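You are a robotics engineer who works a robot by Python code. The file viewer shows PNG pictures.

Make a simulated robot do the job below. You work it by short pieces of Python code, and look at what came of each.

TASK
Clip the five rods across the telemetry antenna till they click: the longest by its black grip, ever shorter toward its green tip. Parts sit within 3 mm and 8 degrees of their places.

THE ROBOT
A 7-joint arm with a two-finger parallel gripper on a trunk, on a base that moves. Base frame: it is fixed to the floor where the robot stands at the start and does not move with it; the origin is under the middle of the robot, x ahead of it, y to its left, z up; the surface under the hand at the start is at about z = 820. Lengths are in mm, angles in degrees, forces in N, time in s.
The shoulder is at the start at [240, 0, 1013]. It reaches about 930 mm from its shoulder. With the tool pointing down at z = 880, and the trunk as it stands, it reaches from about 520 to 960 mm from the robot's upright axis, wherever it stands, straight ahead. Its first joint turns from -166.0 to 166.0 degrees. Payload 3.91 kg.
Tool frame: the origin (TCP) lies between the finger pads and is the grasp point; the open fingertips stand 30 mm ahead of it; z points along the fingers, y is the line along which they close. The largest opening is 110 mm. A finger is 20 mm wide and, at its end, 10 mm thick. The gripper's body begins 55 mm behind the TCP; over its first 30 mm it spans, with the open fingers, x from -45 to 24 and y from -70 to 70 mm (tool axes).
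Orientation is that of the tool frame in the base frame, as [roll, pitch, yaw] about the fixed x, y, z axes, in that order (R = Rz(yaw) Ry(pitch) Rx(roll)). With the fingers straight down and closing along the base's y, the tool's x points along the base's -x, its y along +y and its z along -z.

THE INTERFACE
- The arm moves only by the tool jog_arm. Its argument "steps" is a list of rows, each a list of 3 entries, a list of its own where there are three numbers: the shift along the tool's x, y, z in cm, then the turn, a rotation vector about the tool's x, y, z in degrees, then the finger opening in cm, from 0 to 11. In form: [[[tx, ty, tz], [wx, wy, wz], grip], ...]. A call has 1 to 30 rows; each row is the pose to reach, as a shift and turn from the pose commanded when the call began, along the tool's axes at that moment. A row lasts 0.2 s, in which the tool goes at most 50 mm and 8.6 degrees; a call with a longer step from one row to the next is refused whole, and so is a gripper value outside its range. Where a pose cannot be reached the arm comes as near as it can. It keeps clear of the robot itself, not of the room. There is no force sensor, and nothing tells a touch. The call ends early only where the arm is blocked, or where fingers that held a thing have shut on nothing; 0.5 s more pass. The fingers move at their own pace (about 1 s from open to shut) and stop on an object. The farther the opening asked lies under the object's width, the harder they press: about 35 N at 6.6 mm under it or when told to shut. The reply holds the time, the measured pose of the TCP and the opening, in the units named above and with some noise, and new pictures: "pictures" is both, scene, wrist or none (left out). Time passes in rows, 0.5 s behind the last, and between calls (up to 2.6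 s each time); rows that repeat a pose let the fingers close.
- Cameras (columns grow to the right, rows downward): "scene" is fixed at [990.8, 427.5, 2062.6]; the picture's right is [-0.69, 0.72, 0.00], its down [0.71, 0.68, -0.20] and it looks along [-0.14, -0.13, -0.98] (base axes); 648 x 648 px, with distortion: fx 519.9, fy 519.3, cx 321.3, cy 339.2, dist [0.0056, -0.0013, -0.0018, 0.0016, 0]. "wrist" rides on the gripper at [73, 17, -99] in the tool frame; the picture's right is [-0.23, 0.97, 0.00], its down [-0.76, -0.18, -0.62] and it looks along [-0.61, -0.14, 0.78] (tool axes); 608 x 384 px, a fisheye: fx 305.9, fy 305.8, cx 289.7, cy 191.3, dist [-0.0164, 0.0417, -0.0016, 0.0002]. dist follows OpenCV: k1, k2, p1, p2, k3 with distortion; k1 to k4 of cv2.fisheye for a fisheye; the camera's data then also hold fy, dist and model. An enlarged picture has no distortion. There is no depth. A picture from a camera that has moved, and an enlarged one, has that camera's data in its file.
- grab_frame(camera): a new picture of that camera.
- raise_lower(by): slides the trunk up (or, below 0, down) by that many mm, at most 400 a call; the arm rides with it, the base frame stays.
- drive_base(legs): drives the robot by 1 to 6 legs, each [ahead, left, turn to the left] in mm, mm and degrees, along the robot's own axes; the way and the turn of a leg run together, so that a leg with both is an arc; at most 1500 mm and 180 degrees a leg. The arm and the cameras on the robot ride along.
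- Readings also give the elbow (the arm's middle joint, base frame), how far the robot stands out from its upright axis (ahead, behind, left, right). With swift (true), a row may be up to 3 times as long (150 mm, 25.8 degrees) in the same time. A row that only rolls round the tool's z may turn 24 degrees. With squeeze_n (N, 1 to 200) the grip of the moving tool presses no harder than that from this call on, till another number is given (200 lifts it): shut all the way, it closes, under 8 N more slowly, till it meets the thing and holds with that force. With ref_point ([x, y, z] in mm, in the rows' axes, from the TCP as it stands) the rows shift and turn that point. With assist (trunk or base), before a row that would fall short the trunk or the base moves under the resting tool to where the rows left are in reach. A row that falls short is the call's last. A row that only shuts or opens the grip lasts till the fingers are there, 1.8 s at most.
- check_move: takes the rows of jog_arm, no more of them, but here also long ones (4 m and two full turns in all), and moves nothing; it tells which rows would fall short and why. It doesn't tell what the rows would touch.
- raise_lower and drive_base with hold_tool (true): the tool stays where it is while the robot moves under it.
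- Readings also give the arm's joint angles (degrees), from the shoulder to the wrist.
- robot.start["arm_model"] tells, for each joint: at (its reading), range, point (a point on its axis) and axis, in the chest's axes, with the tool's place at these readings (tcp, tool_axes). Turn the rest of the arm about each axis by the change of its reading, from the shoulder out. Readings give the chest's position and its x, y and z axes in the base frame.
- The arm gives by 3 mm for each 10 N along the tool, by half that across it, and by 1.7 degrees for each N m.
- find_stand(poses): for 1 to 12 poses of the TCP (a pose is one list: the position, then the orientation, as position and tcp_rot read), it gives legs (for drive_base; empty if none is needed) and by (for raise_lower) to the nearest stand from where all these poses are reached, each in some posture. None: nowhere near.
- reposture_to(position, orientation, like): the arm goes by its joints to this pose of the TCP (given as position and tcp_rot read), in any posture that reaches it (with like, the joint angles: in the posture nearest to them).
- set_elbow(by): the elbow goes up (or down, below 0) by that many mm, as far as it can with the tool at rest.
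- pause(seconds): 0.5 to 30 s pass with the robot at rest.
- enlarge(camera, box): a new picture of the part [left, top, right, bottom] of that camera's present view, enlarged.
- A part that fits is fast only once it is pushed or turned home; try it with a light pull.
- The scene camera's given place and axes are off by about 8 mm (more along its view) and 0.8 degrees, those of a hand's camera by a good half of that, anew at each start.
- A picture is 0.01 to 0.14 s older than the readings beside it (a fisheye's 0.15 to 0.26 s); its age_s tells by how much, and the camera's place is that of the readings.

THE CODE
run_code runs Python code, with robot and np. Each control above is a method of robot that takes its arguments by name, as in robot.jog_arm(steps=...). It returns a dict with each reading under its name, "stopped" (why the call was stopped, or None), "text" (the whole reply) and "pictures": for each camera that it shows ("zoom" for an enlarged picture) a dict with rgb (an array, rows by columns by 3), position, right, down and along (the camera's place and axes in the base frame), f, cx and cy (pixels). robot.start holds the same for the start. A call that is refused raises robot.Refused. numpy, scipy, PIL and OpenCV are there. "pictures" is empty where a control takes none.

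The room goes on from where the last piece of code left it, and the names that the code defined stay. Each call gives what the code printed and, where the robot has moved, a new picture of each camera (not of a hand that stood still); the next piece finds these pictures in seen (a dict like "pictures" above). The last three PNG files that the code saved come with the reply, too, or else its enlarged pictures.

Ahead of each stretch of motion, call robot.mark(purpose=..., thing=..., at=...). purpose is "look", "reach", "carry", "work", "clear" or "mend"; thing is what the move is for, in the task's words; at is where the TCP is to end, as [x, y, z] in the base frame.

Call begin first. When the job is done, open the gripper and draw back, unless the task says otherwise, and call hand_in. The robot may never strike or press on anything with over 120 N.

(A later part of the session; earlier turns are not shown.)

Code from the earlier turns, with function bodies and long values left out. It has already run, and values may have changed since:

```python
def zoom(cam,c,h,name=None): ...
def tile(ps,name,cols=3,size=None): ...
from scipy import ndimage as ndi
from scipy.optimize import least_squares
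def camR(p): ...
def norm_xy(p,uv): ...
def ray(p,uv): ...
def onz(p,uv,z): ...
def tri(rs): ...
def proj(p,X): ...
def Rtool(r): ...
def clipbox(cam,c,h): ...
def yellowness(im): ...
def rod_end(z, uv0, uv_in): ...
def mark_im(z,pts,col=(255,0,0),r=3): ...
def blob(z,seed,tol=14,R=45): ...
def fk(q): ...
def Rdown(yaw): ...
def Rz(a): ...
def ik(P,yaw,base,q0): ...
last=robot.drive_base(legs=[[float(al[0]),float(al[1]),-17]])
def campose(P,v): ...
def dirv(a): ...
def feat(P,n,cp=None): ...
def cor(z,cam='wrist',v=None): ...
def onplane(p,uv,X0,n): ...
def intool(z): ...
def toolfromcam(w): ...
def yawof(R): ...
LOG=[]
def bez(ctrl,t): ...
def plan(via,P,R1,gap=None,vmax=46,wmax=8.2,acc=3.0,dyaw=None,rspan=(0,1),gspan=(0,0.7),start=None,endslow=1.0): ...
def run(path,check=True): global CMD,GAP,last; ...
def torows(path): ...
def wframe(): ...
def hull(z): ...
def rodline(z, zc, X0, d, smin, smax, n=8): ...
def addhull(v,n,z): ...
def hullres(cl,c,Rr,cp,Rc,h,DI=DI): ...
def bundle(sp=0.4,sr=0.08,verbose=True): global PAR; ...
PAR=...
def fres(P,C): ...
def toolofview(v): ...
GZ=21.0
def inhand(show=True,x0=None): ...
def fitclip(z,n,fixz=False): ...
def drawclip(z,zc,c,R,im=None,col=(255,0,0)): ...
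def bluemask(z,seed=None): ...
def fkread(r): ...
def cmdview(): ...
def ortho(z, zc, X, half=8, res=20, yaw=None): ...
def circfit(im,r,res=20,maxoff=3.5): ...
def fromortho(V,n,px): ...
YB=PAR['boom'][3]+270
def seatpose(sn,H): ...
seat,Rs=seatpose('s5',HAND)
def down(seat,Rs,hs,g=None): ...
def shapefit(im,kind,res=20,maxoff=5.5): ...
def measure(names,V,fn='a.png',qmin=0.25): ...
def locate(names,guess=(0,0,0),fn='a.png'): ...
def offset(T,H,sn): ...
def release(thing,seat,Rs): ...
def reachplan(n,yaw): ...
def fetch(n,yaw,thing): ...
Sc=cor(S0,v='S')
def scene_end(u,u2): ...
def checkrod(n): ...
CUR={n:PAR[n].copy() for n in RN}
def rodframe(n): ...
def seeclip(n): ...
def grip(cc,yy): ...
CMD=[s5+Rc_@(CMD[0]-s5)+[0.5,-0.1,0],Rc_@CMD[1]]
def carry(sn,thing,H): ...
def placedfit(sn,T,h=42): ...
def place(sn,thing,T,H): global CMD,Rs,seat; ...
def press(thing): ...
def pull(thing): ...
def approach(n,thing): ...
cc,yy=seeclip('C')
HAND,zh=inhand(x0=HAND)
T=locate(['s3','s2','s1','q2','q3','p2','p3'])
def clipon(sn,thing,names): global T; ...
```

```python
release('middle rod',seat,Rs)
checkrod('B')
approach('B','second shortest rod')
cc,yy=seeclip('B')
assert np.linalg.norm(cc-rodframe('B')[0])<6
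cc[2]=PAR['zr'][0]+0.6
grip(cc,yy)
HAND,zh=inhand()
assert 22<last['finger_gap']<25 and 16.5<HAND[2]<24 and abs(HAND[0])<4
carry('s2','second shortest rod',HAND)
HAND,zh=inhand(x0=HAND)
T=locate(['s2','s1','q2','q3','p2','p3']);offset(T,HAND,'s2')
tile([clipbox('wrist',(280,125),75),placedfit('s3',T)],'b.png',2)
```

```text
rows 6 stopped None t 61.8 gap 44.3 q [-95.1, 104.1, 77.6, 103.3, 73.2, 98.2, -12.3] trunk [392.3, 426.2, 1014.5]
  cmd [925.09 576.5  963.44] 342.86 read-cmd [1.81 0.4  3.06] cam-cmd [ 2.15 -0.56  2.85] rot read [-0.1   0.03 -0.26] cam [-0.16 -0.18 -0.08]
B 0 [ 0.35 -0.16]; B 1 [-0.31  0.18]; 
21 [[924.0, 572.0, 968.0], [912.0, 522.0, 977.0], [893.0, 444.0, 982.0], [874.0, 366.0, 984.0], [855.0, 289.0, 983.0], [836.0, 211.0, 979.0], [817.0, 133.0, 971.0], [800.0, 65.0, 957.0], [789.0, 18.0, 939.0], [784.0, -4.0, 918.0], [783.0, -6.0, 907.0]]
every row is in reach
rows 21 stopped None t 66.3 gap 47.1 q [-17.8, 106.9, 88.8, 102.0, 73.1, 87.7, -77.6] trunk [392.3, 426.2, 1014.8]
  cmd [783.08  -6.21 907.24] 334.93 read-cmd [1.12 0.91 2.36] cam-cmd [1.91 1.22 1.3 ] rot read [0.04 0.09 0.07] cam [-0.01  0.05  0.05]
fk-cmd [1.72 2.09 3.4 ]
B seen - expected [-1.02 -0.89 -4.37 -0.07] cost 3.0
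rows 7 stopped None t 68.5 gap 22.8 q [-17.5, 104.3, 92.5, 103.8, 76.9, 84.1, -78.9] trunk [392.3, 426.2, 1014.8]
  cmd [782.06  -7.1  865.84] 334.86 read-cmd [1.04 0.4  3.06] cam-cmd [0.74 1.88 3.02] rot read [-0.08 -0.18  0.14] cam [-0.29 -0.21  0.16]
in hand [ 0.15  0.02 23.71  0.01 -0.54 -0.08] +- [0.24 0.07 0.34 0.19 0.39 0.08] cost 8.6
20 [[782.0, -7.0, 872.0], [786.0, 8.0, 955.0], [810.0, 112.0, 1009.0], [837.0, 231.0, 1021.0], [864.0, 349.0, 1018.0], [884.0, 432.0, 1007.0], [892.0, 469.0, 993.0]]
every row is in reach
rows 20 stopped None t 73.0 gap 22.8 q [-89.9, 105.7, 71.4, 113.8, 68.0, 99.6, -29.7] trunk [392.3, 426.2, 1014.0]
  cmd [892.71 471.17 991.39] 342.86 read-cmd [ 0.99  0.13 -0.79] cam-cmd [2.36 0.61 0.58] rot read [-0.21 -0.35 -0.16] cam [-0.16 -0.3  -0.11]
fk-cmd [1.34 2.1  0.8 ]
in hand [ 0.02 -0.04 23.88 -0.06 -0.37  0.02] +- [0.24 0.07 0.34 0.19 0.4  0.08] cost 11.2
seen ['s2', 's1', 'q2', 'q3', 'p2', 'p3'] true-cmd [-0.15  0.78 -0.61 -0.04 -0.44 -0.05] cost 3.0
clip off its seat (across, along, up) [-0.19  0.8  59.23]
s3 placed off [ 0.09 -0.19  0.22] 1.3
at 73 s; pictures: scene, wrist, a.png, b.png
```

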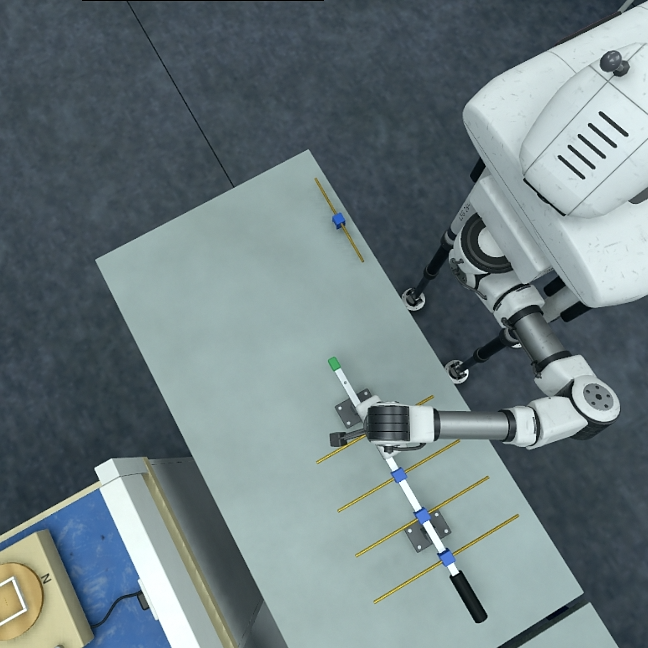

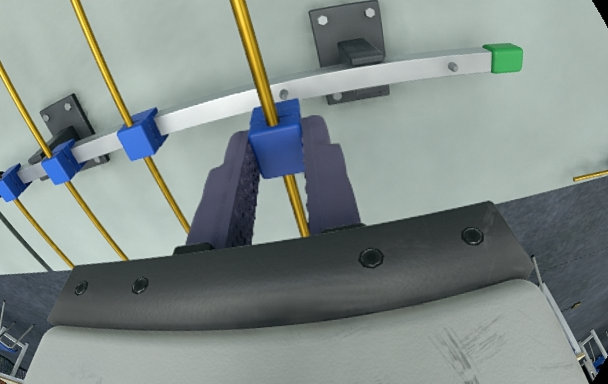

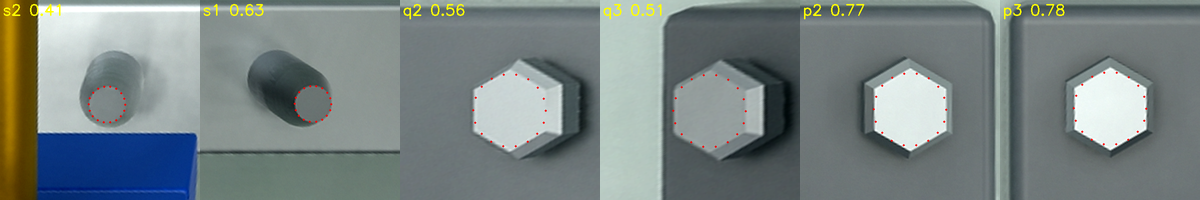

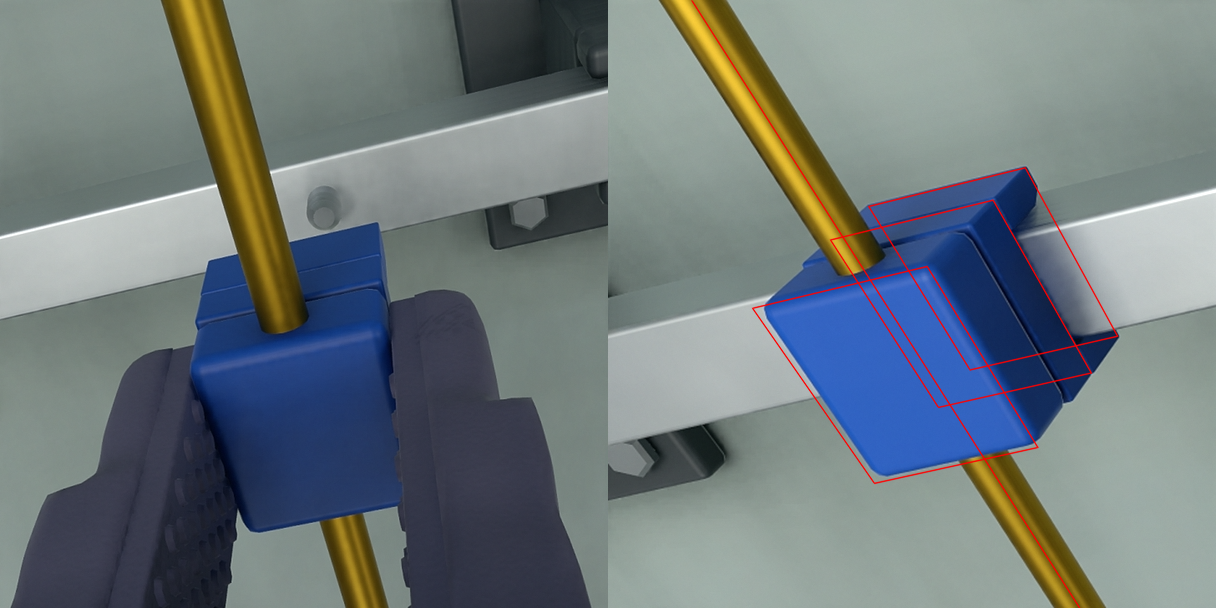

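```python
clipon('s2','second shortest rod',['s1','q2','q3','p2','p3'])
```

```text
rows 9 stopped None t 75.2 gap 22.8 q [-90.3, 102.0, 77.2, 117.8, 73.6, 95.2, -30.9] trunk [392.3, 426.2, 1014.0]
  cmd [892.78 471.1  933.05] 342.95 read-cmd [0.72 0.7  1.85] cam-cmd [ 1.38 -0.84  1.61] rot read [-0.21 -0.35 -0.25] cam [-0.13 -0.32 -0.15]
in hand [ 0.02 -0.03 23.86 -0.08 -0.29  0.02] +- [0.24 0.07 0.34 0.19 0.4  0.08] cost 7.4
seen ['s1', 'q2', 'q3', 'p2', 'p3'] true-cmd [ 0.62 -0.36  2.01 -0.05 -0.21 -0.11] cost 1.9
clip off its seat (across, along, up) [ 0.86 -0.17  3.52]
rows 4 stopped None t 76.1 gap 22.8 q [-90.3, 101.7, 77.6, 117.9, 73.9, 95.0, -30.9] trunk [390.3, 425.2, 1014.1]
  cmd [892.78 471.1  922.55] 342.95 read-cmd [ 0.12  0.9  11.75] cam-cmd [1.89 0.63 9.8 ] rot read [-0.21 -0.35 -0.25] cam [-0.12 -0.42 -0.2 ]
in hand [ 0.06 -0.03 23.83 -0.09 -0.33  0.02] +- [0.24 0.07 0.34 0.19 0.4  0.08] cost 6.5
seen ['s1', 'q2', 'q3', 'p2', 'p3'] true-cmd [ 0.34  0.21  9.71 -0.07 -0.33 -0.14] cost 3.1
clip off its seat (across, along, up) [0.55 0.3  0.76]
rows 4 stopped None t 77.4 gap 22.8 q [-90.4, 102.2, 76.9, 117.6, 73.2, 95.4, -30.7] trunk [392.1, 425.7, 1012.7]
  cmd [892.78 471.1  934.85] 342.95 read-cmd [0.52 1.9  3.05] cam-cmd [0.72 1.24 1.38] rot read [-0.09 -0.29 -0.25] cam [-0.17 -0.41 -0.27]
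in hand [ 0.04 -0.03 23.84 -0.1  -0.28  0.02] +- [0.24 0.07 0.34 0.19 0.4  0.08] cost 9.3
seen ['s1', 'q2', 'p2', 'p3'] true-cmd [ 0.94  0.61  1.54 -0.2  -0.24 -0.18] cost 3.6
clip off its seat (across, along, up) [0.96 0.77 4.88]
rise under the pull 4.122895210886099
at 77 s; pictures: scene, wrist, a.png
```

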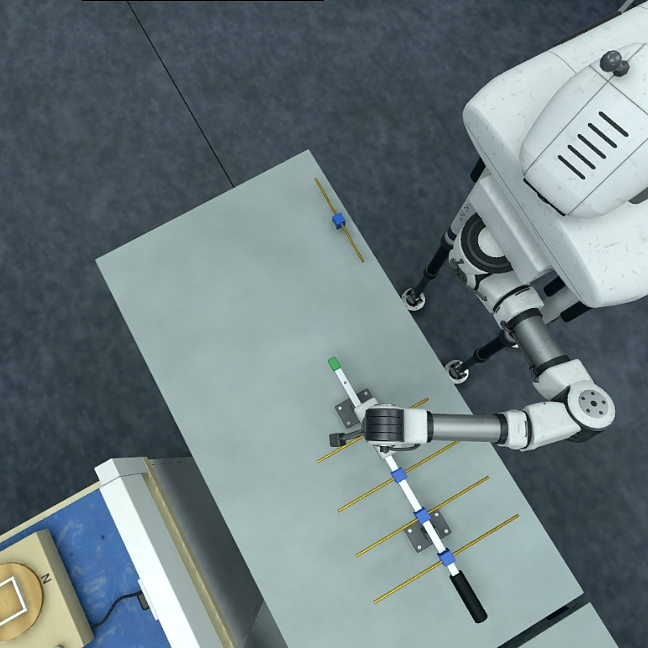

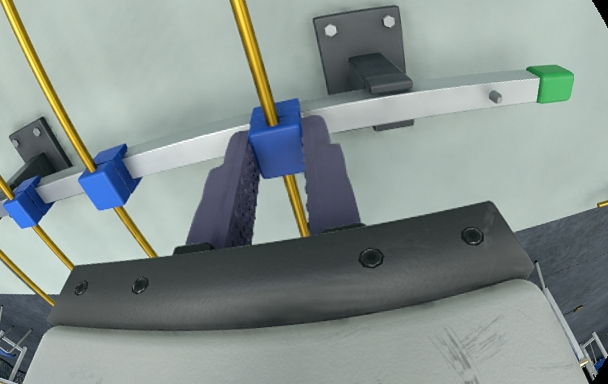

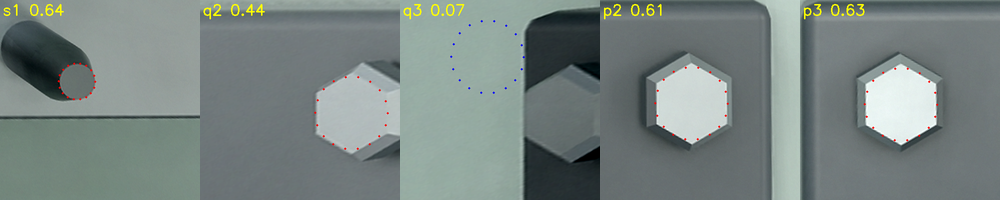

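```python
names=['s1','q2','p2','p3']
robot.mark(purpose='mend',thing='second shortest rod: lift its clip clear and press it home again',at=seat.round(1).tolist())
CMD[0]=CMD[0]+Rz(YB)@[0.35,0.25,1.4]
run(down(seat,Rs,[10,18,22,22,18,12,8,5,3.5]))
H2,zh=inhand(x0=HAND);T=locate(names,(0,0,0.5));d=offset(T,H2,'s2')
assert d[2]<5.5 and np.hypot(d[0],d[1])<1.8
robot.mark(purpose='work',thing='second shortest rod: press its clip home',at=seat.round(1).tolist())
run(down(seat,Rs,[0,-3.5,-7,-9.5,-10.5]))
H2,zh=inhand(x0=HAND);T=locate(names,(0,0,11));d=offset(T,H2,'s2')
assert d[2]<1.7
robot.mark(purpose='work',thing='second shortest rod: light pull to check the clip',at=(seat+[0,0,4.5]).round(1).tolist())
run(down(seat,Rs,[-4,1.5,4,4.5]))
H2,zh=inhand(x0=HAND);T=locate(names,(0,0,-3));d2=offset(T,H2,'s2');print('rise under the pull',d2[2]-d[2])
```

```text
rows 9 stopped None t 79.5 gap 22.8 q [-90.6, 102.2, 77.1, 118.1, 73.5, 95.0, -31.0] trunk [392.1, 425.8, 1012.7]
  cmd [892.78 471.1  935.05] 342.95 read-cmd [-0.98  2.7   0.75] cam-cmd [ 0.41 -0.53 -1.13] rot read [ 0.04 -0.54 -0.05] cam [-0.13 -0.52 -0.26]
in hand [ 0.06 -0.04 23.83 -0.12 -0.34  0.03] +- [0.24 0.07 0.34 0.19 0.4  0.08] cost 7.6
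seen ['s1', 'q2', 'p2', 'p3'] true-cmd [ 0.44 -0.22  1.43 -0.06 -0.3  -0.13] cost 2.8
clip off its seat (across, along, up) [ 0.75 -0.07  4.98]
rows 5 stopped None t 80.6 gap 22.8 q [-90.4, 101.9, 77.6, 117.9, 73.9, 94.7, -30.9] trunk [390.8, 424.5, 1014.8]
  cmd [892.78 471.1  921.05] 342.95 read-cmd [ 0.92  0.7  11.55] cam-cmd [ 1.13 -0.21 11.73] rot read [ 0.04 -0.54 -0.05] cam [-0.11 -0.58 -0.15]
in hand [ 0.06 -0.04 23.83 -0.13 -0.37  0.02] +- [0.24 0.07 0.34 0.19 0.4  0.08] cost 6.5
seen ['s1', 'q2', 'p2', 'p3'] true-cmd [ 0.38  0.27 11.26 -0.11 -0.37 -0.11] cost 3.6
clip off its seat (across, along, up) [0.59 0.36 0.81]
rows 4 stopped None t 81.9 gap 22.8 q [-90.5, 102.3, 77.0, 117.9, 73.3, 95.1, -30.9] trunk [391.7, 426.3, 1014.0]
  cmd [892.78 471.1  936.05] 342.95 read-cmd [1.02 0.2  0.85] cam-cmd [-0.15 -0.47  1.05] rot read [ 0.07 -0.44 -0.05] cam [-0.13 -0.54 -0.13]
in hand [ 0.05 -0.04 23.83 -0.16 -0.36  0.03] +- [0.24 0.07 0.34 0.19 0.4  0.08] cost 6.2
seen ['s1', 'q2', 'p2', 'p3'] true-cmd [ 0.17 -0.1  -2.64 -0.1  -0.35 -0.13] cost 3.4
clip off its seat (across, along, up) [ 0.46 -0.06  1.9 ]
rise under the pull 1.0885077767006806
at 82 s; pictures: scene, wrist, a.png
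```

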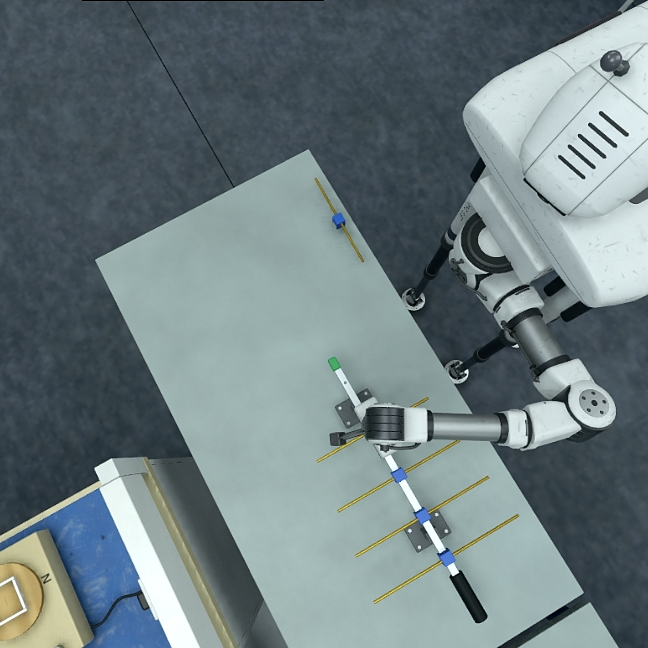

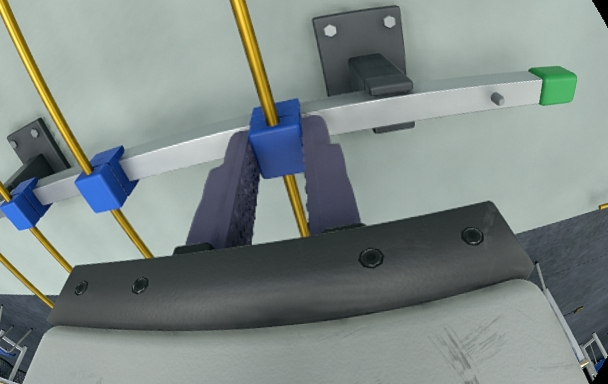

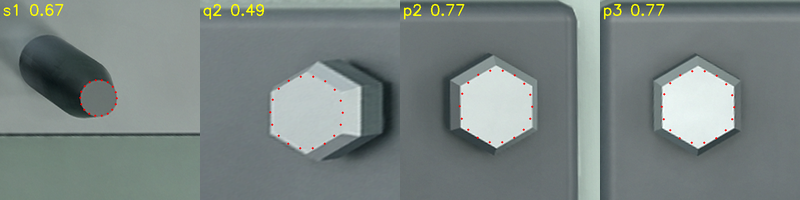

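```python
print(last['pictures']['wrist']['age_s'],wframe()['age_s'])
T=locate(names,(0,0,0));d2=offset(T,HAND,'s2')
LEN=dict(s5=PAR['A'][3],s4=PAR['D'][3],s3=PAR['C'][3],s2=PAR['B'][3],s1=PAR['E'][3])
def rodsides(z,zc,X0,d,ss):
    y=ndi.gaussian_filter(yellowness(z['rgb']),1.0);n=np.cross([0,0,1],d);out=[]
    for s in ss:
        o=np.arange(-7,7,0.02);uv=proj(zc,X0+d*s+o[:,None]*n)
        if uv.min()<2 or uv.max()>y.shape[0]-3: continue
        v=ndi.map_coordinates(y,[uv[:,1],uv[:,0]],order=1)>0.15
        if 4<v.sum()*0.02<8 and not v[0] and not v[-1]: out.append((s,(o[v].min()+o[v].max())/2))
    return out
def scenefit(sn):
    c=feat(PAR,sn)+[0,0,7.5];R=Rz(YB);d=R[:,0];L=LEN[sn];pts=[];ends=[]
    for sg in(1,-1):
        X=c+d*sg*(L/2-20);z=clipbox('scene',proj(Sc,X)[0],24);zc=cor(z,v='S')
        pts+=rodsides(z,zc,c,d,sg*np.arange(L/2-60,L/2-6,2))
        uv=proj(zc,np.array([c+d*sg*L/2,X]));e=rod_end(z,uv[0],uv[1]);ends.append(np.nan if e is None else (onz(zc,e,c[2])-c)@d)
    pts=np.array(pts);a,b=np.polyfit(pts[:,0],pts[:,1],1)
    print(sn,'n',len(pts),'yaw %.3f'%np.degrees(a),'along %.2f'%b,'across %.2f'%(sum(ends)/2),'len %.1f'%(ends[0]-ends[1]),'rms %.3f'%np.std(pts[:,1]-a*pts[:,0]-b))
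for sn in('s5','s4','s3','s2'): scenefit(sn)
for L in LOG[3:]: print(L[0][2].round(2),L[2],L[4])
```

```text
0.231 0.231
seen ['s1', 'q2', 'p2', 'p3'] true-cmd [ 0.19 -0.13 -2.64 -0.09 -0.33 -0.13] cost 3.4
clip off its seat (across, along, up) [ 0.45 -0.07  1.86]
s5 n 54 yaw -0.015 along -0.30 across -0.01 len 350.7 rms 0.004
s4 n 54 yaw 0.072 along -0.10 across -0.04 len 326.6 rms 0.008
s3 n 54 yaw -0.072 along -0.14 across 0.44 len 301.5 rms 0.007
s2 n 43 yaw -0.109 along -0.38 across -0.85 len 279.6 rms 0.139
926.65 [983.4 757.5 930.7] [982.84 757.76 929.35]
919.65 [983.2 757.5 930.6] [982.37 758.67 929.35]
931.85 [983.3 757.5 930.6] [982.38 758.68 929.37]
964.65 [982.4 759.2 964.6] [981.84 757.95 964.57]
865.24 [1018.     1.2  863.3] [1017.85    1.81  862.45]
907.24 [988.3 -60.4 906.3] [988.29 -60.4  906.81]
864.92 [981.3 -64.6 861.9] [981.18 -65.1  861.14]
984.52 [956.6 668.3 983.7] [957.19 667.9  983.09]
926.01 [955.6 667.8 927.6] [957.02 667.76 926.28]
915.51 [955.8 666.8 926.3] [956.8  665.55 925.36]
927.81 [955.9 666.8 926.3] [956.89 665.61 925.32]
960.51 [956.6 668.  961.6] [957.4  667.6  962.47]
907.24 [825.3 138.9 907. ] [826.16 138.31 904.51]
864.94 [826.4 138.2 866.7] [825.84 137.81 863.92]
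987.37 [927.5 578.3 986.8] [927.07 576.44 986.62]
928.94 [925.4 577.7 929.6] [926.53 577.29 928.87]
918.44 [925.8 577.3 928.6] [926.43 575.51 927.95]
930.74 [925.9 577.4 928.6] [926.42 575.45 928.  ]
963.44 [926.9 576.9 966.5] [927.24 575.94 966.29]
907.24 [784.2  -5.3 909.6] [784.98  -4.99 908.55]
865.84 [783.1  -6.7 868.9] [782.79  -5.21 868.86]
991.39 [893.7 471.3 990.6] [895.07 471.78 991.96]
933.05 [893.5 471.8 934.9] [894.16 470.26 934.66]
922.55 [892.9 472.  934.3] [894.67 471.74 932.35]
934.85 [893.3 473.  937.9] [893.51 472.34 936.23]
935.05 [891.8 473.8 935.8] [893.19 470.58 933.93]
921.05 [893.7 471.8 932.6] [893.91 470.89 932.78]
936.05 [893.8 471.3 936.9] [892.64 470.63 937.11]
at 82 s; pictures: a.png
```

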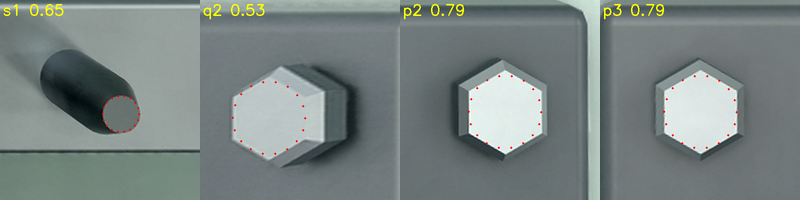

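```python
robot.mark(purpose='mend',thing='second shortest rod: lift its clip clear and press it home again',at=seat.round(1).tolist())
seat=seat+Rz(YB)@[-0.1,0.25,0]
run(down(seat,Rs,[12,28,42,48,42,30,19,13,9,6,4]))
H2,zh=inhand(x0=HAND);T=locate(names,(0,0,2));d=offset(T,H2,'s2')
assert d[2]<7.5 and np.hypot(d[0],d[1])<1.8
robot.mark(purpose='work',thing='second shortest rod: press its clip home',at=seat.round(1).tolist())
run(down(seat,Rs,[1,-3,-7,-10,-12,-12]))
H2,zh=inhand(x0=HAND);T=locate(names,(0,0,12.5));d=offset(T,H2,'s2')
assert d[2]<1.7
robot.mark(purpose='work',thing='second shortest rod: light pull to check the clip',at=(seat+[0,0,3]).round(1).tolist())
run(down(seat,Rs,[-5,0.5,2.8,2.8]))
H2,zh=inhand(x0=HAND);T=locate(names,(0,0,-2));d2=offset(T,H2,'s2');print('rise under the pull',d2[2]-d[2])
```

```text
rows 11 stopped None t 84.4 gap 22.8 q [-90.4, 102.4, 77.3, 117.9, 73.3, 94.8, -30.8] trunk [391.7, 426.3, 1013.9]
  cmd [892.76 471.37 935.55] 342.95 read-cmd [-0.16 -0.67 -0.15] cam-cmd [ 0.65 -1.27 -0.77] rot read [-0.12 -0.38 -0.15] cam [-0.07 -0.42 -0.27]
in hand [ 0.07 -0.05 23.82 -0.16 -0.4   0.02] +- [0.24 0.07 0.34 0.19 0.4  0.08] cost 8.1
seen ['s1', 'q2', 'p2', 'p3'] true-cmd [ 0.1  -0.41  1.31 -0.01 -0.34 -0.11] cost 2.9
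clip off its seat (across, along, up) [ 0.38 -0.07  5.37]
rows 6 stopped None t 86.0 gap 22.8 q [-90.3, 102.1, 77.8, 117.8, 73.8, 94.5, -30.7] trunk [390.1, 425.3, 1013.3]
  cmd [892.76 471.37 919.55] 342.95 read-cmd [ 0.34 -0.17 13.35] cam-cmd [ 0.98 -0.95 13.52] rot read [-0.08 -0.6  -0.35] cam [-0.1  -0.5  -0.25]
in hand [ 0.05 -0.05 23.85 -0.17 -0.38  0.04] +- [0.24 0.07 0.34 0.19 0.4  0.08] cost 6.7
seen ['s1', 'q2', 'p2', 'p3'] true-cmd [ 0.39  0.04 12.85 -0.11 -0.49 -0.15] cost 4.5
clip off its seat (across, along, up) [0.62 0.42 0.87]
rows 4 stopped None t 86.8 gap 22.8 q [-90.6, 102.3, 77.6, 118.0, 73.5, 94.6, -30.7] trunk [391.6, 424.4, 1012.9]
  cmd [892.76 471.37 934.35] 342.95 read-cmd [ 0.44 -0.17 -1.45] cam-cmd [ 1.15 -0.89 -2.85] rot read [-0.15 -0.48 -0.35] cam [-0.17 -0.34 -0.32]
in hand [ 0.08 -0.03 23.81 -0.14 -0.41  0.03] +- [0.24 0.07 0.34 0.19 0.4  0.08] cost 7.1
seen ['s1', 'q2', 'p2', 'p3'] true-cmd [ 0.48 -0.01 -2.02 -0.11 -0.3  -0.16] cost 3.1
clip off its seat (across, along, up) [0.62 0.34 0.85]
rise under the pull -0.022458946142478453
at 87 s; pictures: scene, wrist, a.png
```

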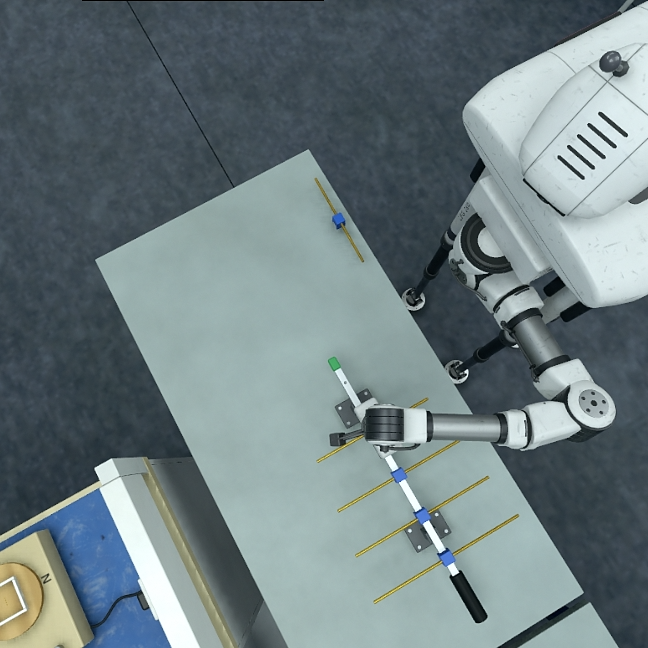

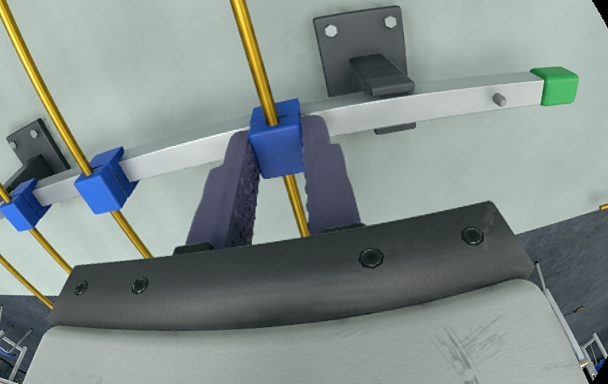

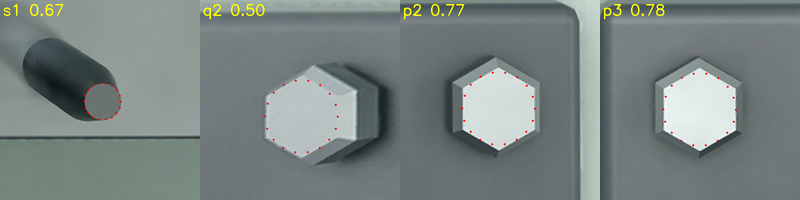

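```python
run(down(seat,Rs,[4,5,5,5]))
H2,zh=inhand(x0=HAND);T=locate(names,(0,0,-3));d2=offset(T,H2,'s2');print('rise under the pull',d2[2]-d[2],last['pictures']['wrist']['age_s'])
```

```text
rows 4 stopped None t 87.7 gap 22.8 q [-90.4, 102.6, 77.2, 117.4, 72.7, 95.2, -30.5] trunk [391.4, 424.5, 1013.3]
  cmd [892.76 471.37 936.55] 342.95 read-cmd [0.84 0.53 0.75] cam-cmd [ 1.69 -0.1  -0.39] rot read [-0.19  0.06 -0.25] cam [-0.19  0.08 -0.25]
in hand [ 0.18 -0.01 23.69 -0.07 -0.36  0.01] +- [0.24 0.07 0.34 0.19 0.4  0.08] cost 9.2
seen ['s1', 'q2', 'p2', 'p3'] true-cmd [ 0.19  0.29  0.32 -0.1  -0.06 -0.13] cost 1.2
clip off its seat (across, along, up) [0.22 0.5  5.5 ]
rise under the pull 4.627015860851997 0.25
at 88 s; pictures: scene, wrist, a.png
```

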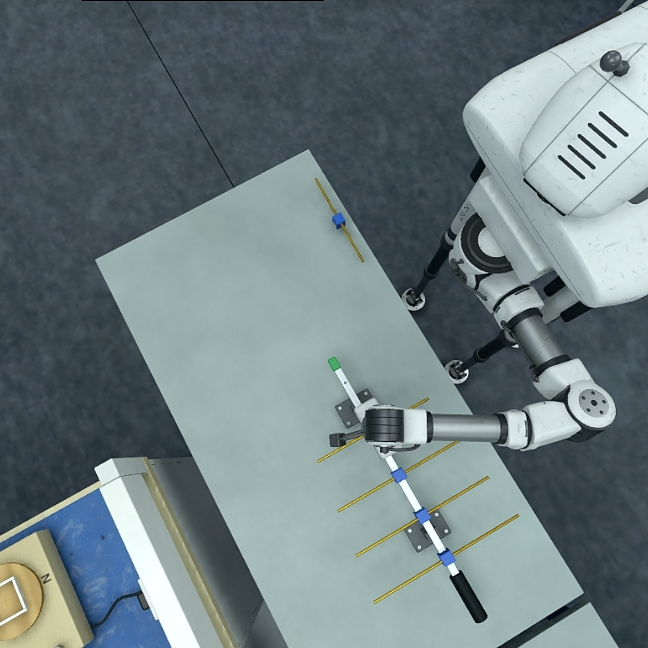

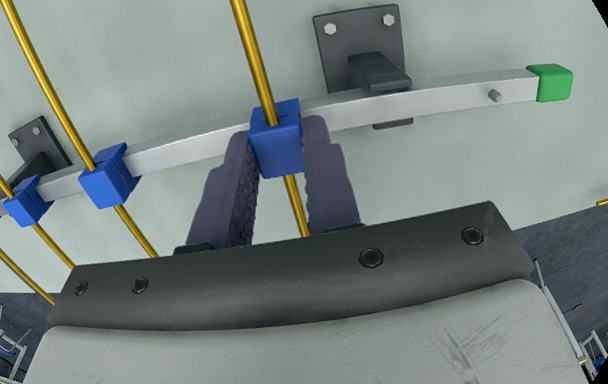

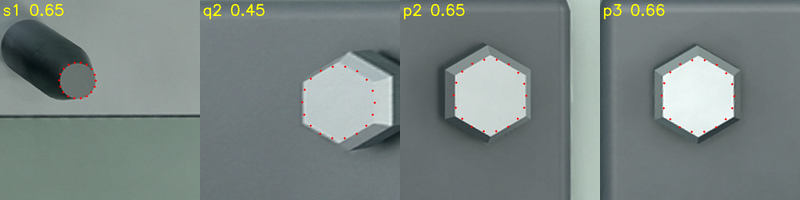

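```python
def scenefit2(sn,h,frac):
    c=feat(PAR,sn)+[0,0,7.5];d=Rz(YB)[:,0];L=LEN[sn];pts=[]
    for sg in((1,-1) if frac else (0,)):
        X=c+d*sg*L/2*frac;z=clipbox('scene',proj(Sc,X)[0],h);zc=cor(z,v='S')
        ss=np.arange(20,L/2-6,2);pts+=rodsides(z,zc,c,d,sg*ss if sg else np.r_[ss,-ss])
    pts=np.array(pts);a,b=np.polyfit(pts[:,0],pts[:,1],1);return round(float(np.degrees(a)),3),round(float(b),2)
for sn in('s5','s4','s3'): print(sn,[scenefit2(sn,h,f) for h,f in[(20,0.85),(24,0.7),(30,0.6),(45,0.5),(54,0.55),(85,0),(70,0)]])
ims=[]
for sn in('s5','s4','s3'):
    c=feat(PAR,sn)+[0,0,7.5];R=Rz(YB);o=[]
    for h in(14,17,20,25):
        z=clipbox('scene',proj(Sc,c)[0],h);zc=cor(z,v='S');hh=norm_xy(z,hull(z))
        s=least_squares(lambda x:hullres(PAR['clip'],c+R@np.r_[x[:2],0],Rz(x[2])@R,zc['position'],camR(zc),hh)/0.15,np.zeros(3));o.append(s.x)
        if h==14: ims.append(z)
    print(sn,np.array(o).round(2).tolist())
tile(ims,'a.png',3,500)
tile([placedfit('s3',T,45),placedfit('s4',T,34)],'b.png',2)
```

```text
s5 [(-0.015, -0.21), (0.005, -0.24), (-0.038, -0.28), (-0.036, -0.31), (0.008, -0.32), (-0.015, -0.42), (-0.014, -0.35)]
s4 [(0.047, -0.07), (0.077, -0.09), (0.025, -0.14), (0.025, -0.18), (0.054, -0.13), (0.048, -0.29), (0.049, -0.19)]
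s3 [(-0.059, -0.08), (-0.078, -0.12), (-0.079, -0.07), (-0.085, -0.11), (-0.091, -0.22), (-0.062, -0.31), (-0.062, -0.24)]
s5 [[0.09, -0.19, 0.08], [0.07, -0.2, 0.04], [0.07, -0.2, 0.04], [0.08, -0.19, 0.06]]
s4 [[0.1, 0.05, 0.07], [0.1, 0.05, 0.07], [0.09, 0.06, 0.13], [0.09, 0.05, 0.09]]
s3 [[0.03, 0.0, -0.22], [0.03, 0.03, -0.33], [0.03, 0.03, -0.33], [-0.0, 0.05, -0.21]]
s3 placed off [ 0.15 -0.01  0.31] 5.5
s4 placed off [ 0.21 -0.12  0.15] 12.6
at 88 s; pictures: a.png, b.png
```

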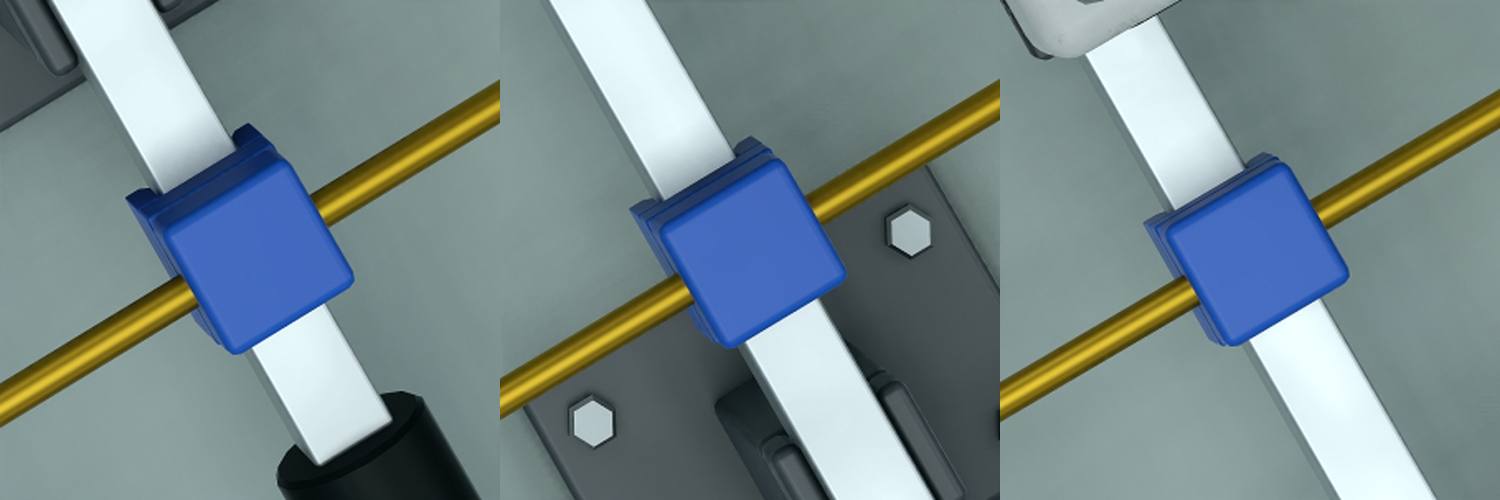

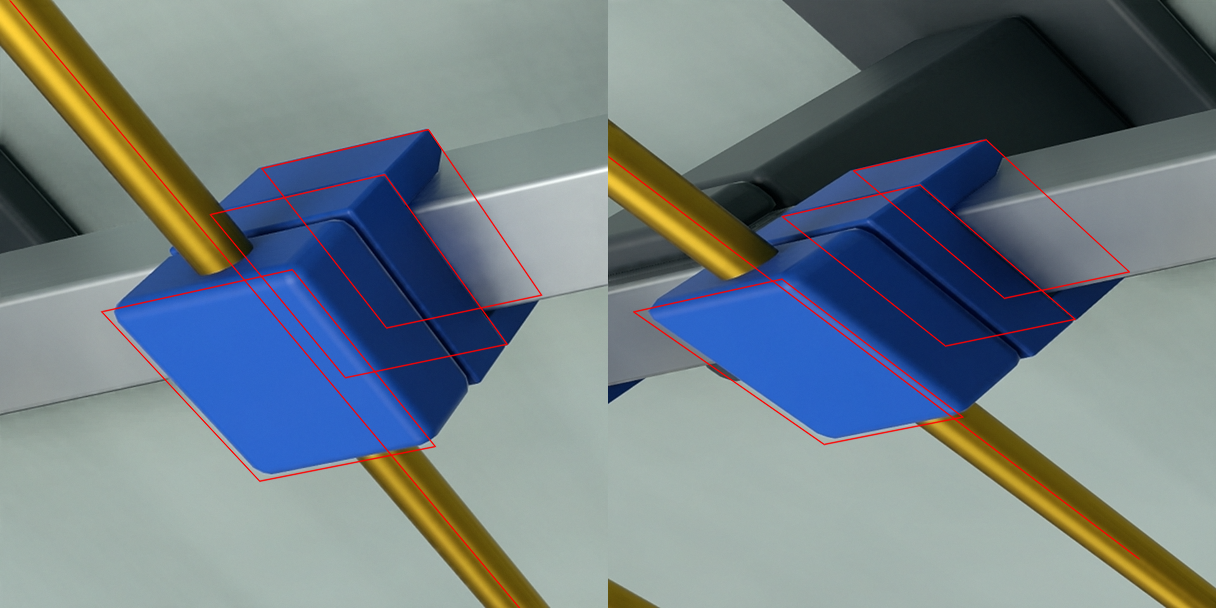

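```python
robot.mark(purpose='mend',thing='second shortest rod: lift its clip clear and press it home again',at=seat.round(1).tolist())
seat=seat+Rz(YB)@[0.25,0.1,0]
run(down(seat,Rs,[14,30,42,42,30,19,13,9,6,4]))
H2,zh=inhand(x0=HAND);T=locate(names,(0,0,2));d=offset(T,H2,'s2')
assert d[2]<7.5 and np.hypot(d[0],d[1])<1.8
robot.mark(purpose='work',thing='second shortest rod: press its clip home',at=seat.round(1).tolist())
run(down(seat,Rs,[1,-3,-7,-9.5,-10]))
H2,zh=inhand(x0=HAND);T=locate(names,(0,0,10.5));d=offset(T,H2,'s2')
assert d[2]<1.7
robot.mark(purpose='work',thing='second shortest rod: light pull to check the clip',at=(seat+[0,0,2.6]).round(1).tolist())
run(down(seat,Rs,[-4,0.8,2.6,2.6,2.6]))
H2,zh=inhand(x0=HAND);T=locate(names,(0,0,-2));d2=offset(T,H2,'s2');print('rise under the pull',d2[2]-d[2])
print([scenefit2('s2',h,f) for h,f in[(20,0.9),(24,0.95),(30,0.99)]])
```

```text
rows 10 stopped None t 90.0 gap 22.8 q [-90.3, 102.0, 77.0, 117.6, 73.2, 95.5, -30.9] trunk [392.1, 425.5, 1014.5]
  cmd [893.03 471.39 935.55] 342.95 read-cmd [ 0.47 -0.19  1.15] cam-cmd [1.42 0.47 0.67] rot read [-0.22 -0.04 -0.05] cam [-0.2  -0.13 -0.16]
in hand [ 0.11 -0.04 23.88 -0.08 -0.32  0.01] +- [0.24 0.07 0.34 0.19 0.4  0.08] cost 6.2
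seen ['s1', 'q2', 'p2', 'p3'] true-cmd [-0.22  0.32  2.96 -0.09 -0.07 -0.11] cost 0.9
clip off its seat (across, along, up) [0.01 0.54 6.96]
rows 5 stopped None t 91.1 gap 22.8 q [-90.2, 101.6, 77.7, 117.7, 73.9, 95.1, -30.8] trunk [390.5, 425.7, 1013.3]
  cmd [893.03 471.39 921.55] 342.95 read-cmd [ 1.27  0.91 10.85] cam-cmd [ 1.2  -0.41 10.  ] rot read [-0.06 -0.19 -0.15] cam [-0.15 -0.22 -0.2 ]
in hand [ 0.15 -0.03 23.82 -0.08 -0.37 -0.  ] +- [0.24 0.07 0.34 0.19 0.4  0.08] cost 7.8
seen ['s1', 'q2', 'p2', 'p3'] true-cmd [ 0.16 -0.05 10.79 -0.08 -0.19 -0.14] cost 2.0
clip off its seat (across, along, up) [0.59 0.32 0.85]
rows 5 stopped None t 92.2 gap 22.8 q [-90.4, 101.8, 77.4, 117.9, 73.7, 95.1, -30.9] trunk [391.9, 425.1, 1013.5]
  cmd [893.03 471.39 934.15] 342.95 read-cmd [ 1.27  0.91 -1.75] cam-cmd [ 1.22 -0.35 -2.66] rot read [-0.15 -0.16 -0.15] cam [-0.17 -0.18 -0.19]
in hand [ 0.12 -0.04 23.88 -0.09 -0.34  0.  ] +- [0.24 0.07 0.34 0.19 0.4  0.08] cost 8.0
seen ['s1', 'q2', 'p2', 'p3'] true-cmd [ 0.15 -0.01 -1.86 -0.14 -0.15 -0.15] cost 2.0
clip off its seat (across, along, up) [0.53 0.33 0.74]
rise under the pull -0.11281659996438975
[(-0.134, 0.09), (-0.134, 0.13), (-0.164, 0.08)]
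at 92 s; pictures: scene, wrist, a.png
```

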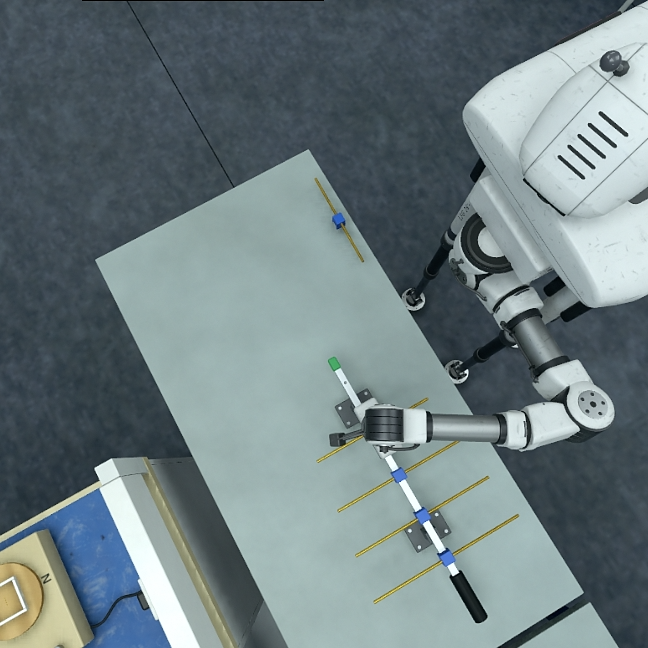

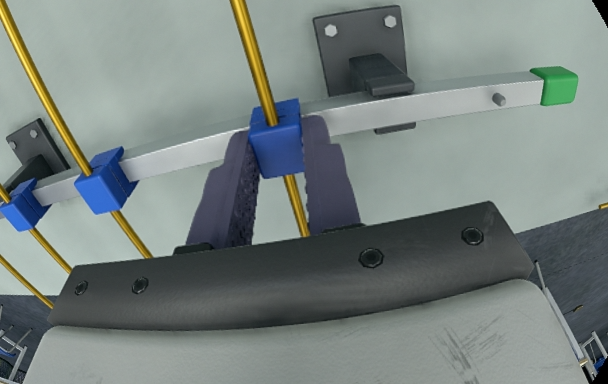

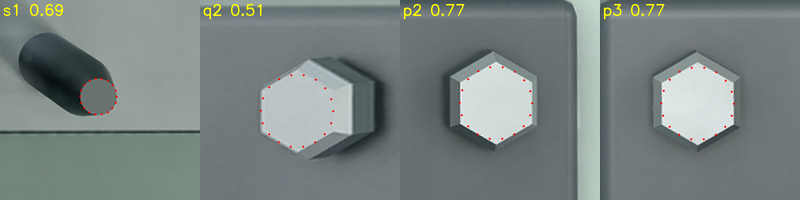

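```python
def release(thing,seat,Rs,top=[7,22,32,36]):
    robot.mark(purpose='clear',thing=thing,at=(seat+[0,0,top[-1]]).round(1).tolist())
    run(down(seat,Rs,[0.3])+down(seat,Rs,[0.3,1.2]+top,g=44.))
release('second shortest rod',seat,Rs)
checkrod('E')
c,R=rodframe('E');hov=c+[0,0,GZ+42];p0=CMD[0]
path=plan([p0+[0,0,25],[830,90,1005],hov+[0,0,60]],hov,Rdown(CUR['E'][2]+180),gap=48.,vmax=40,wmax=7.5,acc=3.0,rspan=(0.06,0.88),endslow=2.5)
print(len(path),np.array([np.r_[p[0],np.hypot(p[0][0]-486,p[0][1]-393)] for p in path]).round(0)[::2].tolist())
ck=robot.check_move(steps=torows(path));print(ck['text']);assert 'every row' in ck['text']
robot.mark(purpose='reach',thing='shortest rod',at=(c+[0,0,GZ]).round(1).tolist());run(path);print('fk-cmd',fkread(last)-CMD[0])
cc,yy=seeclip('E')
for sn in('s5','s4','s3','s2'): print(sn,[scenefit2(sn,h,f) for h,f in[(20,0.85),(24,0.7),(30,0.6),(45,0.5),(54,0.55),(85,0),(70,0)]])
```

```text
rows 7 stopped None t 94.4 gap 44.0 q [-90.1, 104.3, 73.6, 115.4, 69.9, 97.8, -30.1] trunk [391.7, 425.2, 1013.7]
  cmd [893.03 471.39 967.55] 342.95 read-cmd [0.37 0.51 1.65] cam-cmd [ 0.6  -0.17  1.74] rot read [-0.15 -0.16 -0.15] cam [-0.13 -0.1  -0.2 ]
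E 0 [-0.28 -1.13]; E 1 [0.17 0.51]; 
20 [[892.0, 466.0, 972.0, 413.0], [879.0, 416.0, 982.0, 394.0], [852.0, 344.0, 987.0, 369.0], [817.0, 275.0, 988.0, 352.0], [774.0, 210.0, 985.0, 341.0], [723.0, 153.0, 978.0, 338.0], [665.0, 105.0, 965.0, 338.0], [612.0, 77.0, 948.0, 340.0], [576.0, 64.0, 928.0, 341.0], [564.0, 62.0, 910.0, 340.0]]
every row is in reach
rows 20 stopped None t 98.9 gap 47.0 q [-11.7, 109.1, 79.8, 132.5, 69.3, 84.3, -31.5] trunk [391.7, 425.1, 1013.3]
  cmd [564.07  62.09 907.24] 251.3 read-cmd [ 0.13 -0.49  2.16] cam-cmd [-0.44 -1.76  1.09] rot read [-0.09  0.03  0.2 ] cam [-0.21  0.05  0.06]
fk-cmd [-0.41 -0.45  2.05]
E seen - expected [ 0.03  0.37 -1.45 -0.16] cost 3.3
s5 [(-0.015, -0.21), (0.006, -0.24), (-0.038, -0.28), (-0.036, -0.31), (0.009, -0.33), (-0.014, -0.42), (-0.014, -0.35)]
s4 [(0.047, -0.07), (0.076, -0.09), (0.025, -0.14), (0.024, -0.18), (0.054, -0.13), (0.046, -0.29), (0.048, -0.19)]
s3 [(-0.055, -0.09), (-0.075, -0.13), (-0.076, -0.07), (-0.076, -0.12), (-0.083, -0.23), (-0.056, -0.32), (-0.056, -0.24)]
s2 [(-0.143, 0.11), (-0.17, 0.07), (-0.166, 0.12), (-0.168, 0.07), (-0.171, -0.03), (-0.145, -0.15), (-0.143, -0.07)]
at 99 s; pictures: scene, wrist, a.png
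```

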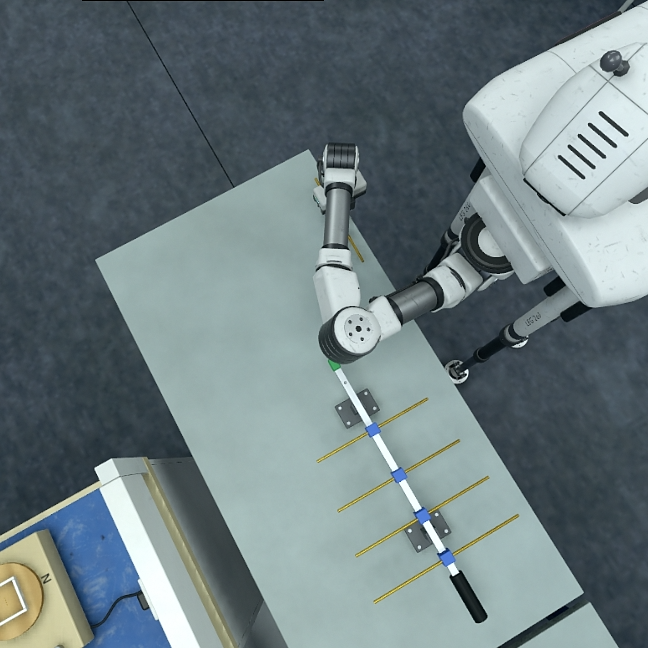

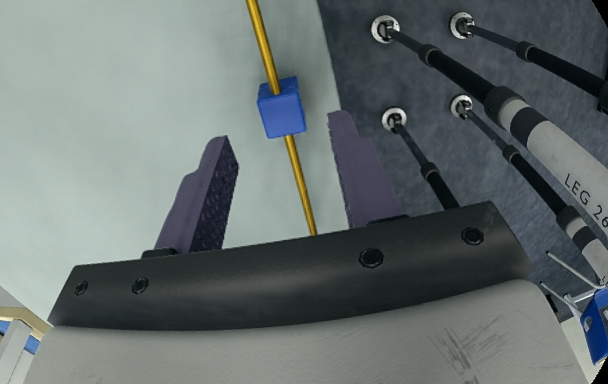

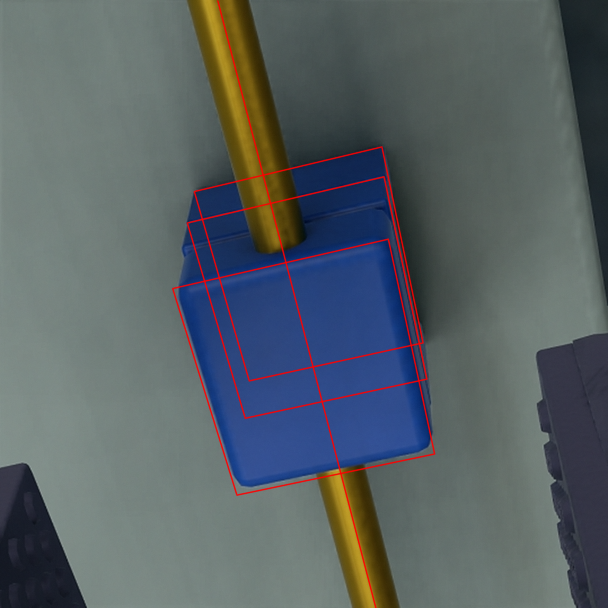

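```python
cc[2]+=2.3
grip(cc,yy)
HAND,zh=inhand()
assert 22<last['finger_gap']<25 and 16.5<HAND[2]<24.5 and abs(HAND[0])<4
seat,Rs=seatpose('s1',HAND);tgt=seat+[0,0,60];p0=CMD[0]
path=plan([p0+[0,0,120],p0+[0,0,160],[830,110,1030]],tgt,Rs,vmax=40,wmax=7.5,acc=3.5,rspan=(0.12,0.93),endslow=2.6)
print(len(path),np.array([np.r_[p[0],np.hypot(p[0][0]-486,p[0][1]-393)] for p in path]).round(0)[::2].tolist())
ck=robot.check_move(steps=torows(path));print(ck['text']);assert 'every row' in ck['text']
robot.mark(purpose='carry',thing='shortest rod',at=seat.round(1).tolist())
run(path);print('fk-cmd',fkread(last)-CMD[0])
HAND,zh=inhand(x0=HAND)
T=locate(['s1','p2','p3','p0','p1','q2']);offset(T,HAND,'s1')
tile([clipbox('wrist',(280,125),75),placedfit('s2',T)],'b.png',2)
```

```text
rows 7 stopped None t 101.1 gap 23.1 q [-10.8, 106.8, 86.3, 134.1, 75.3, 80.9, -32.7] trunk [391.7, 425.2, 1013.3]
  cmd [564.1   62.46 866.09] 251.14 read-cmd [ 1.5  -0.26  1.21] cam-cmd [ 1.07 -1.13 -0.7 ] rot read [0.03 0.09 0.36] cam [-0.13  0.09  0.29]
in hand [-0.3  -0.02 21.52 -0.22 -0.24 -0.01] +- [0.24 0.07 0.33 0.19 0.4  0.08] cost 4.2
21 [[564.0, 62.0, 872.0, 340.0], [566.0, 63.0, 919.0, 340.0], [597.0, 72.0, 981.0, 340.0], [658.0, 97.0, 1007.0, 342.0], [719.0, 133.0, 1014.0, 349.0], [773.0, 179.0, 1013.0, 358.0], [816.0, 234.0, 1008.0, 366.0], [840.0, 283.0, 1001.0, 371.0], [852.0, 321.0, 995.0, 373.0], [857.0, 347.0, 991.0, 374.0], [858.0, 357.0, 989.0, 374.0]]
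every row is in reach
rows 21 stopped None t 105.6 gap 23.1 q [-76.9, 104.6, 68.2, 121.3, 66.1, 100.1, -50.6] trunk [391.6, 425.7, 1015.3]
  cmd [857.91 356.5  989.19] 342.93 read-cmd [0.09 0.1  1.21] cam-cmd [ 1.12 -1.84 -0.1 ] rot read [ 0.04 -0.22 -0.23] cam [-0.   -0.27 -0.19]
fk-cmd [ 0.08 -0.1   2.12]
in hand [-0.29  0.01 21.56 -0.12 -0.55 -0.07] +- [0.24 0.07 0.33 0.19 0.4  0.08] cost 10.0
seen ['s1', 'p2', 'p3', 'q2'] true-cmd [ 0.27 -2.99  2.46 -0.07 -0.03 -0.05] cost 0.7
clip off its seat (across, along, up) [ 1.11 -2.81 62.42]
s2 placed off [ 0.67 -0.3   1.75] 1.4
at 106 s; pictures: scene, wrist, a.png, b.png
```

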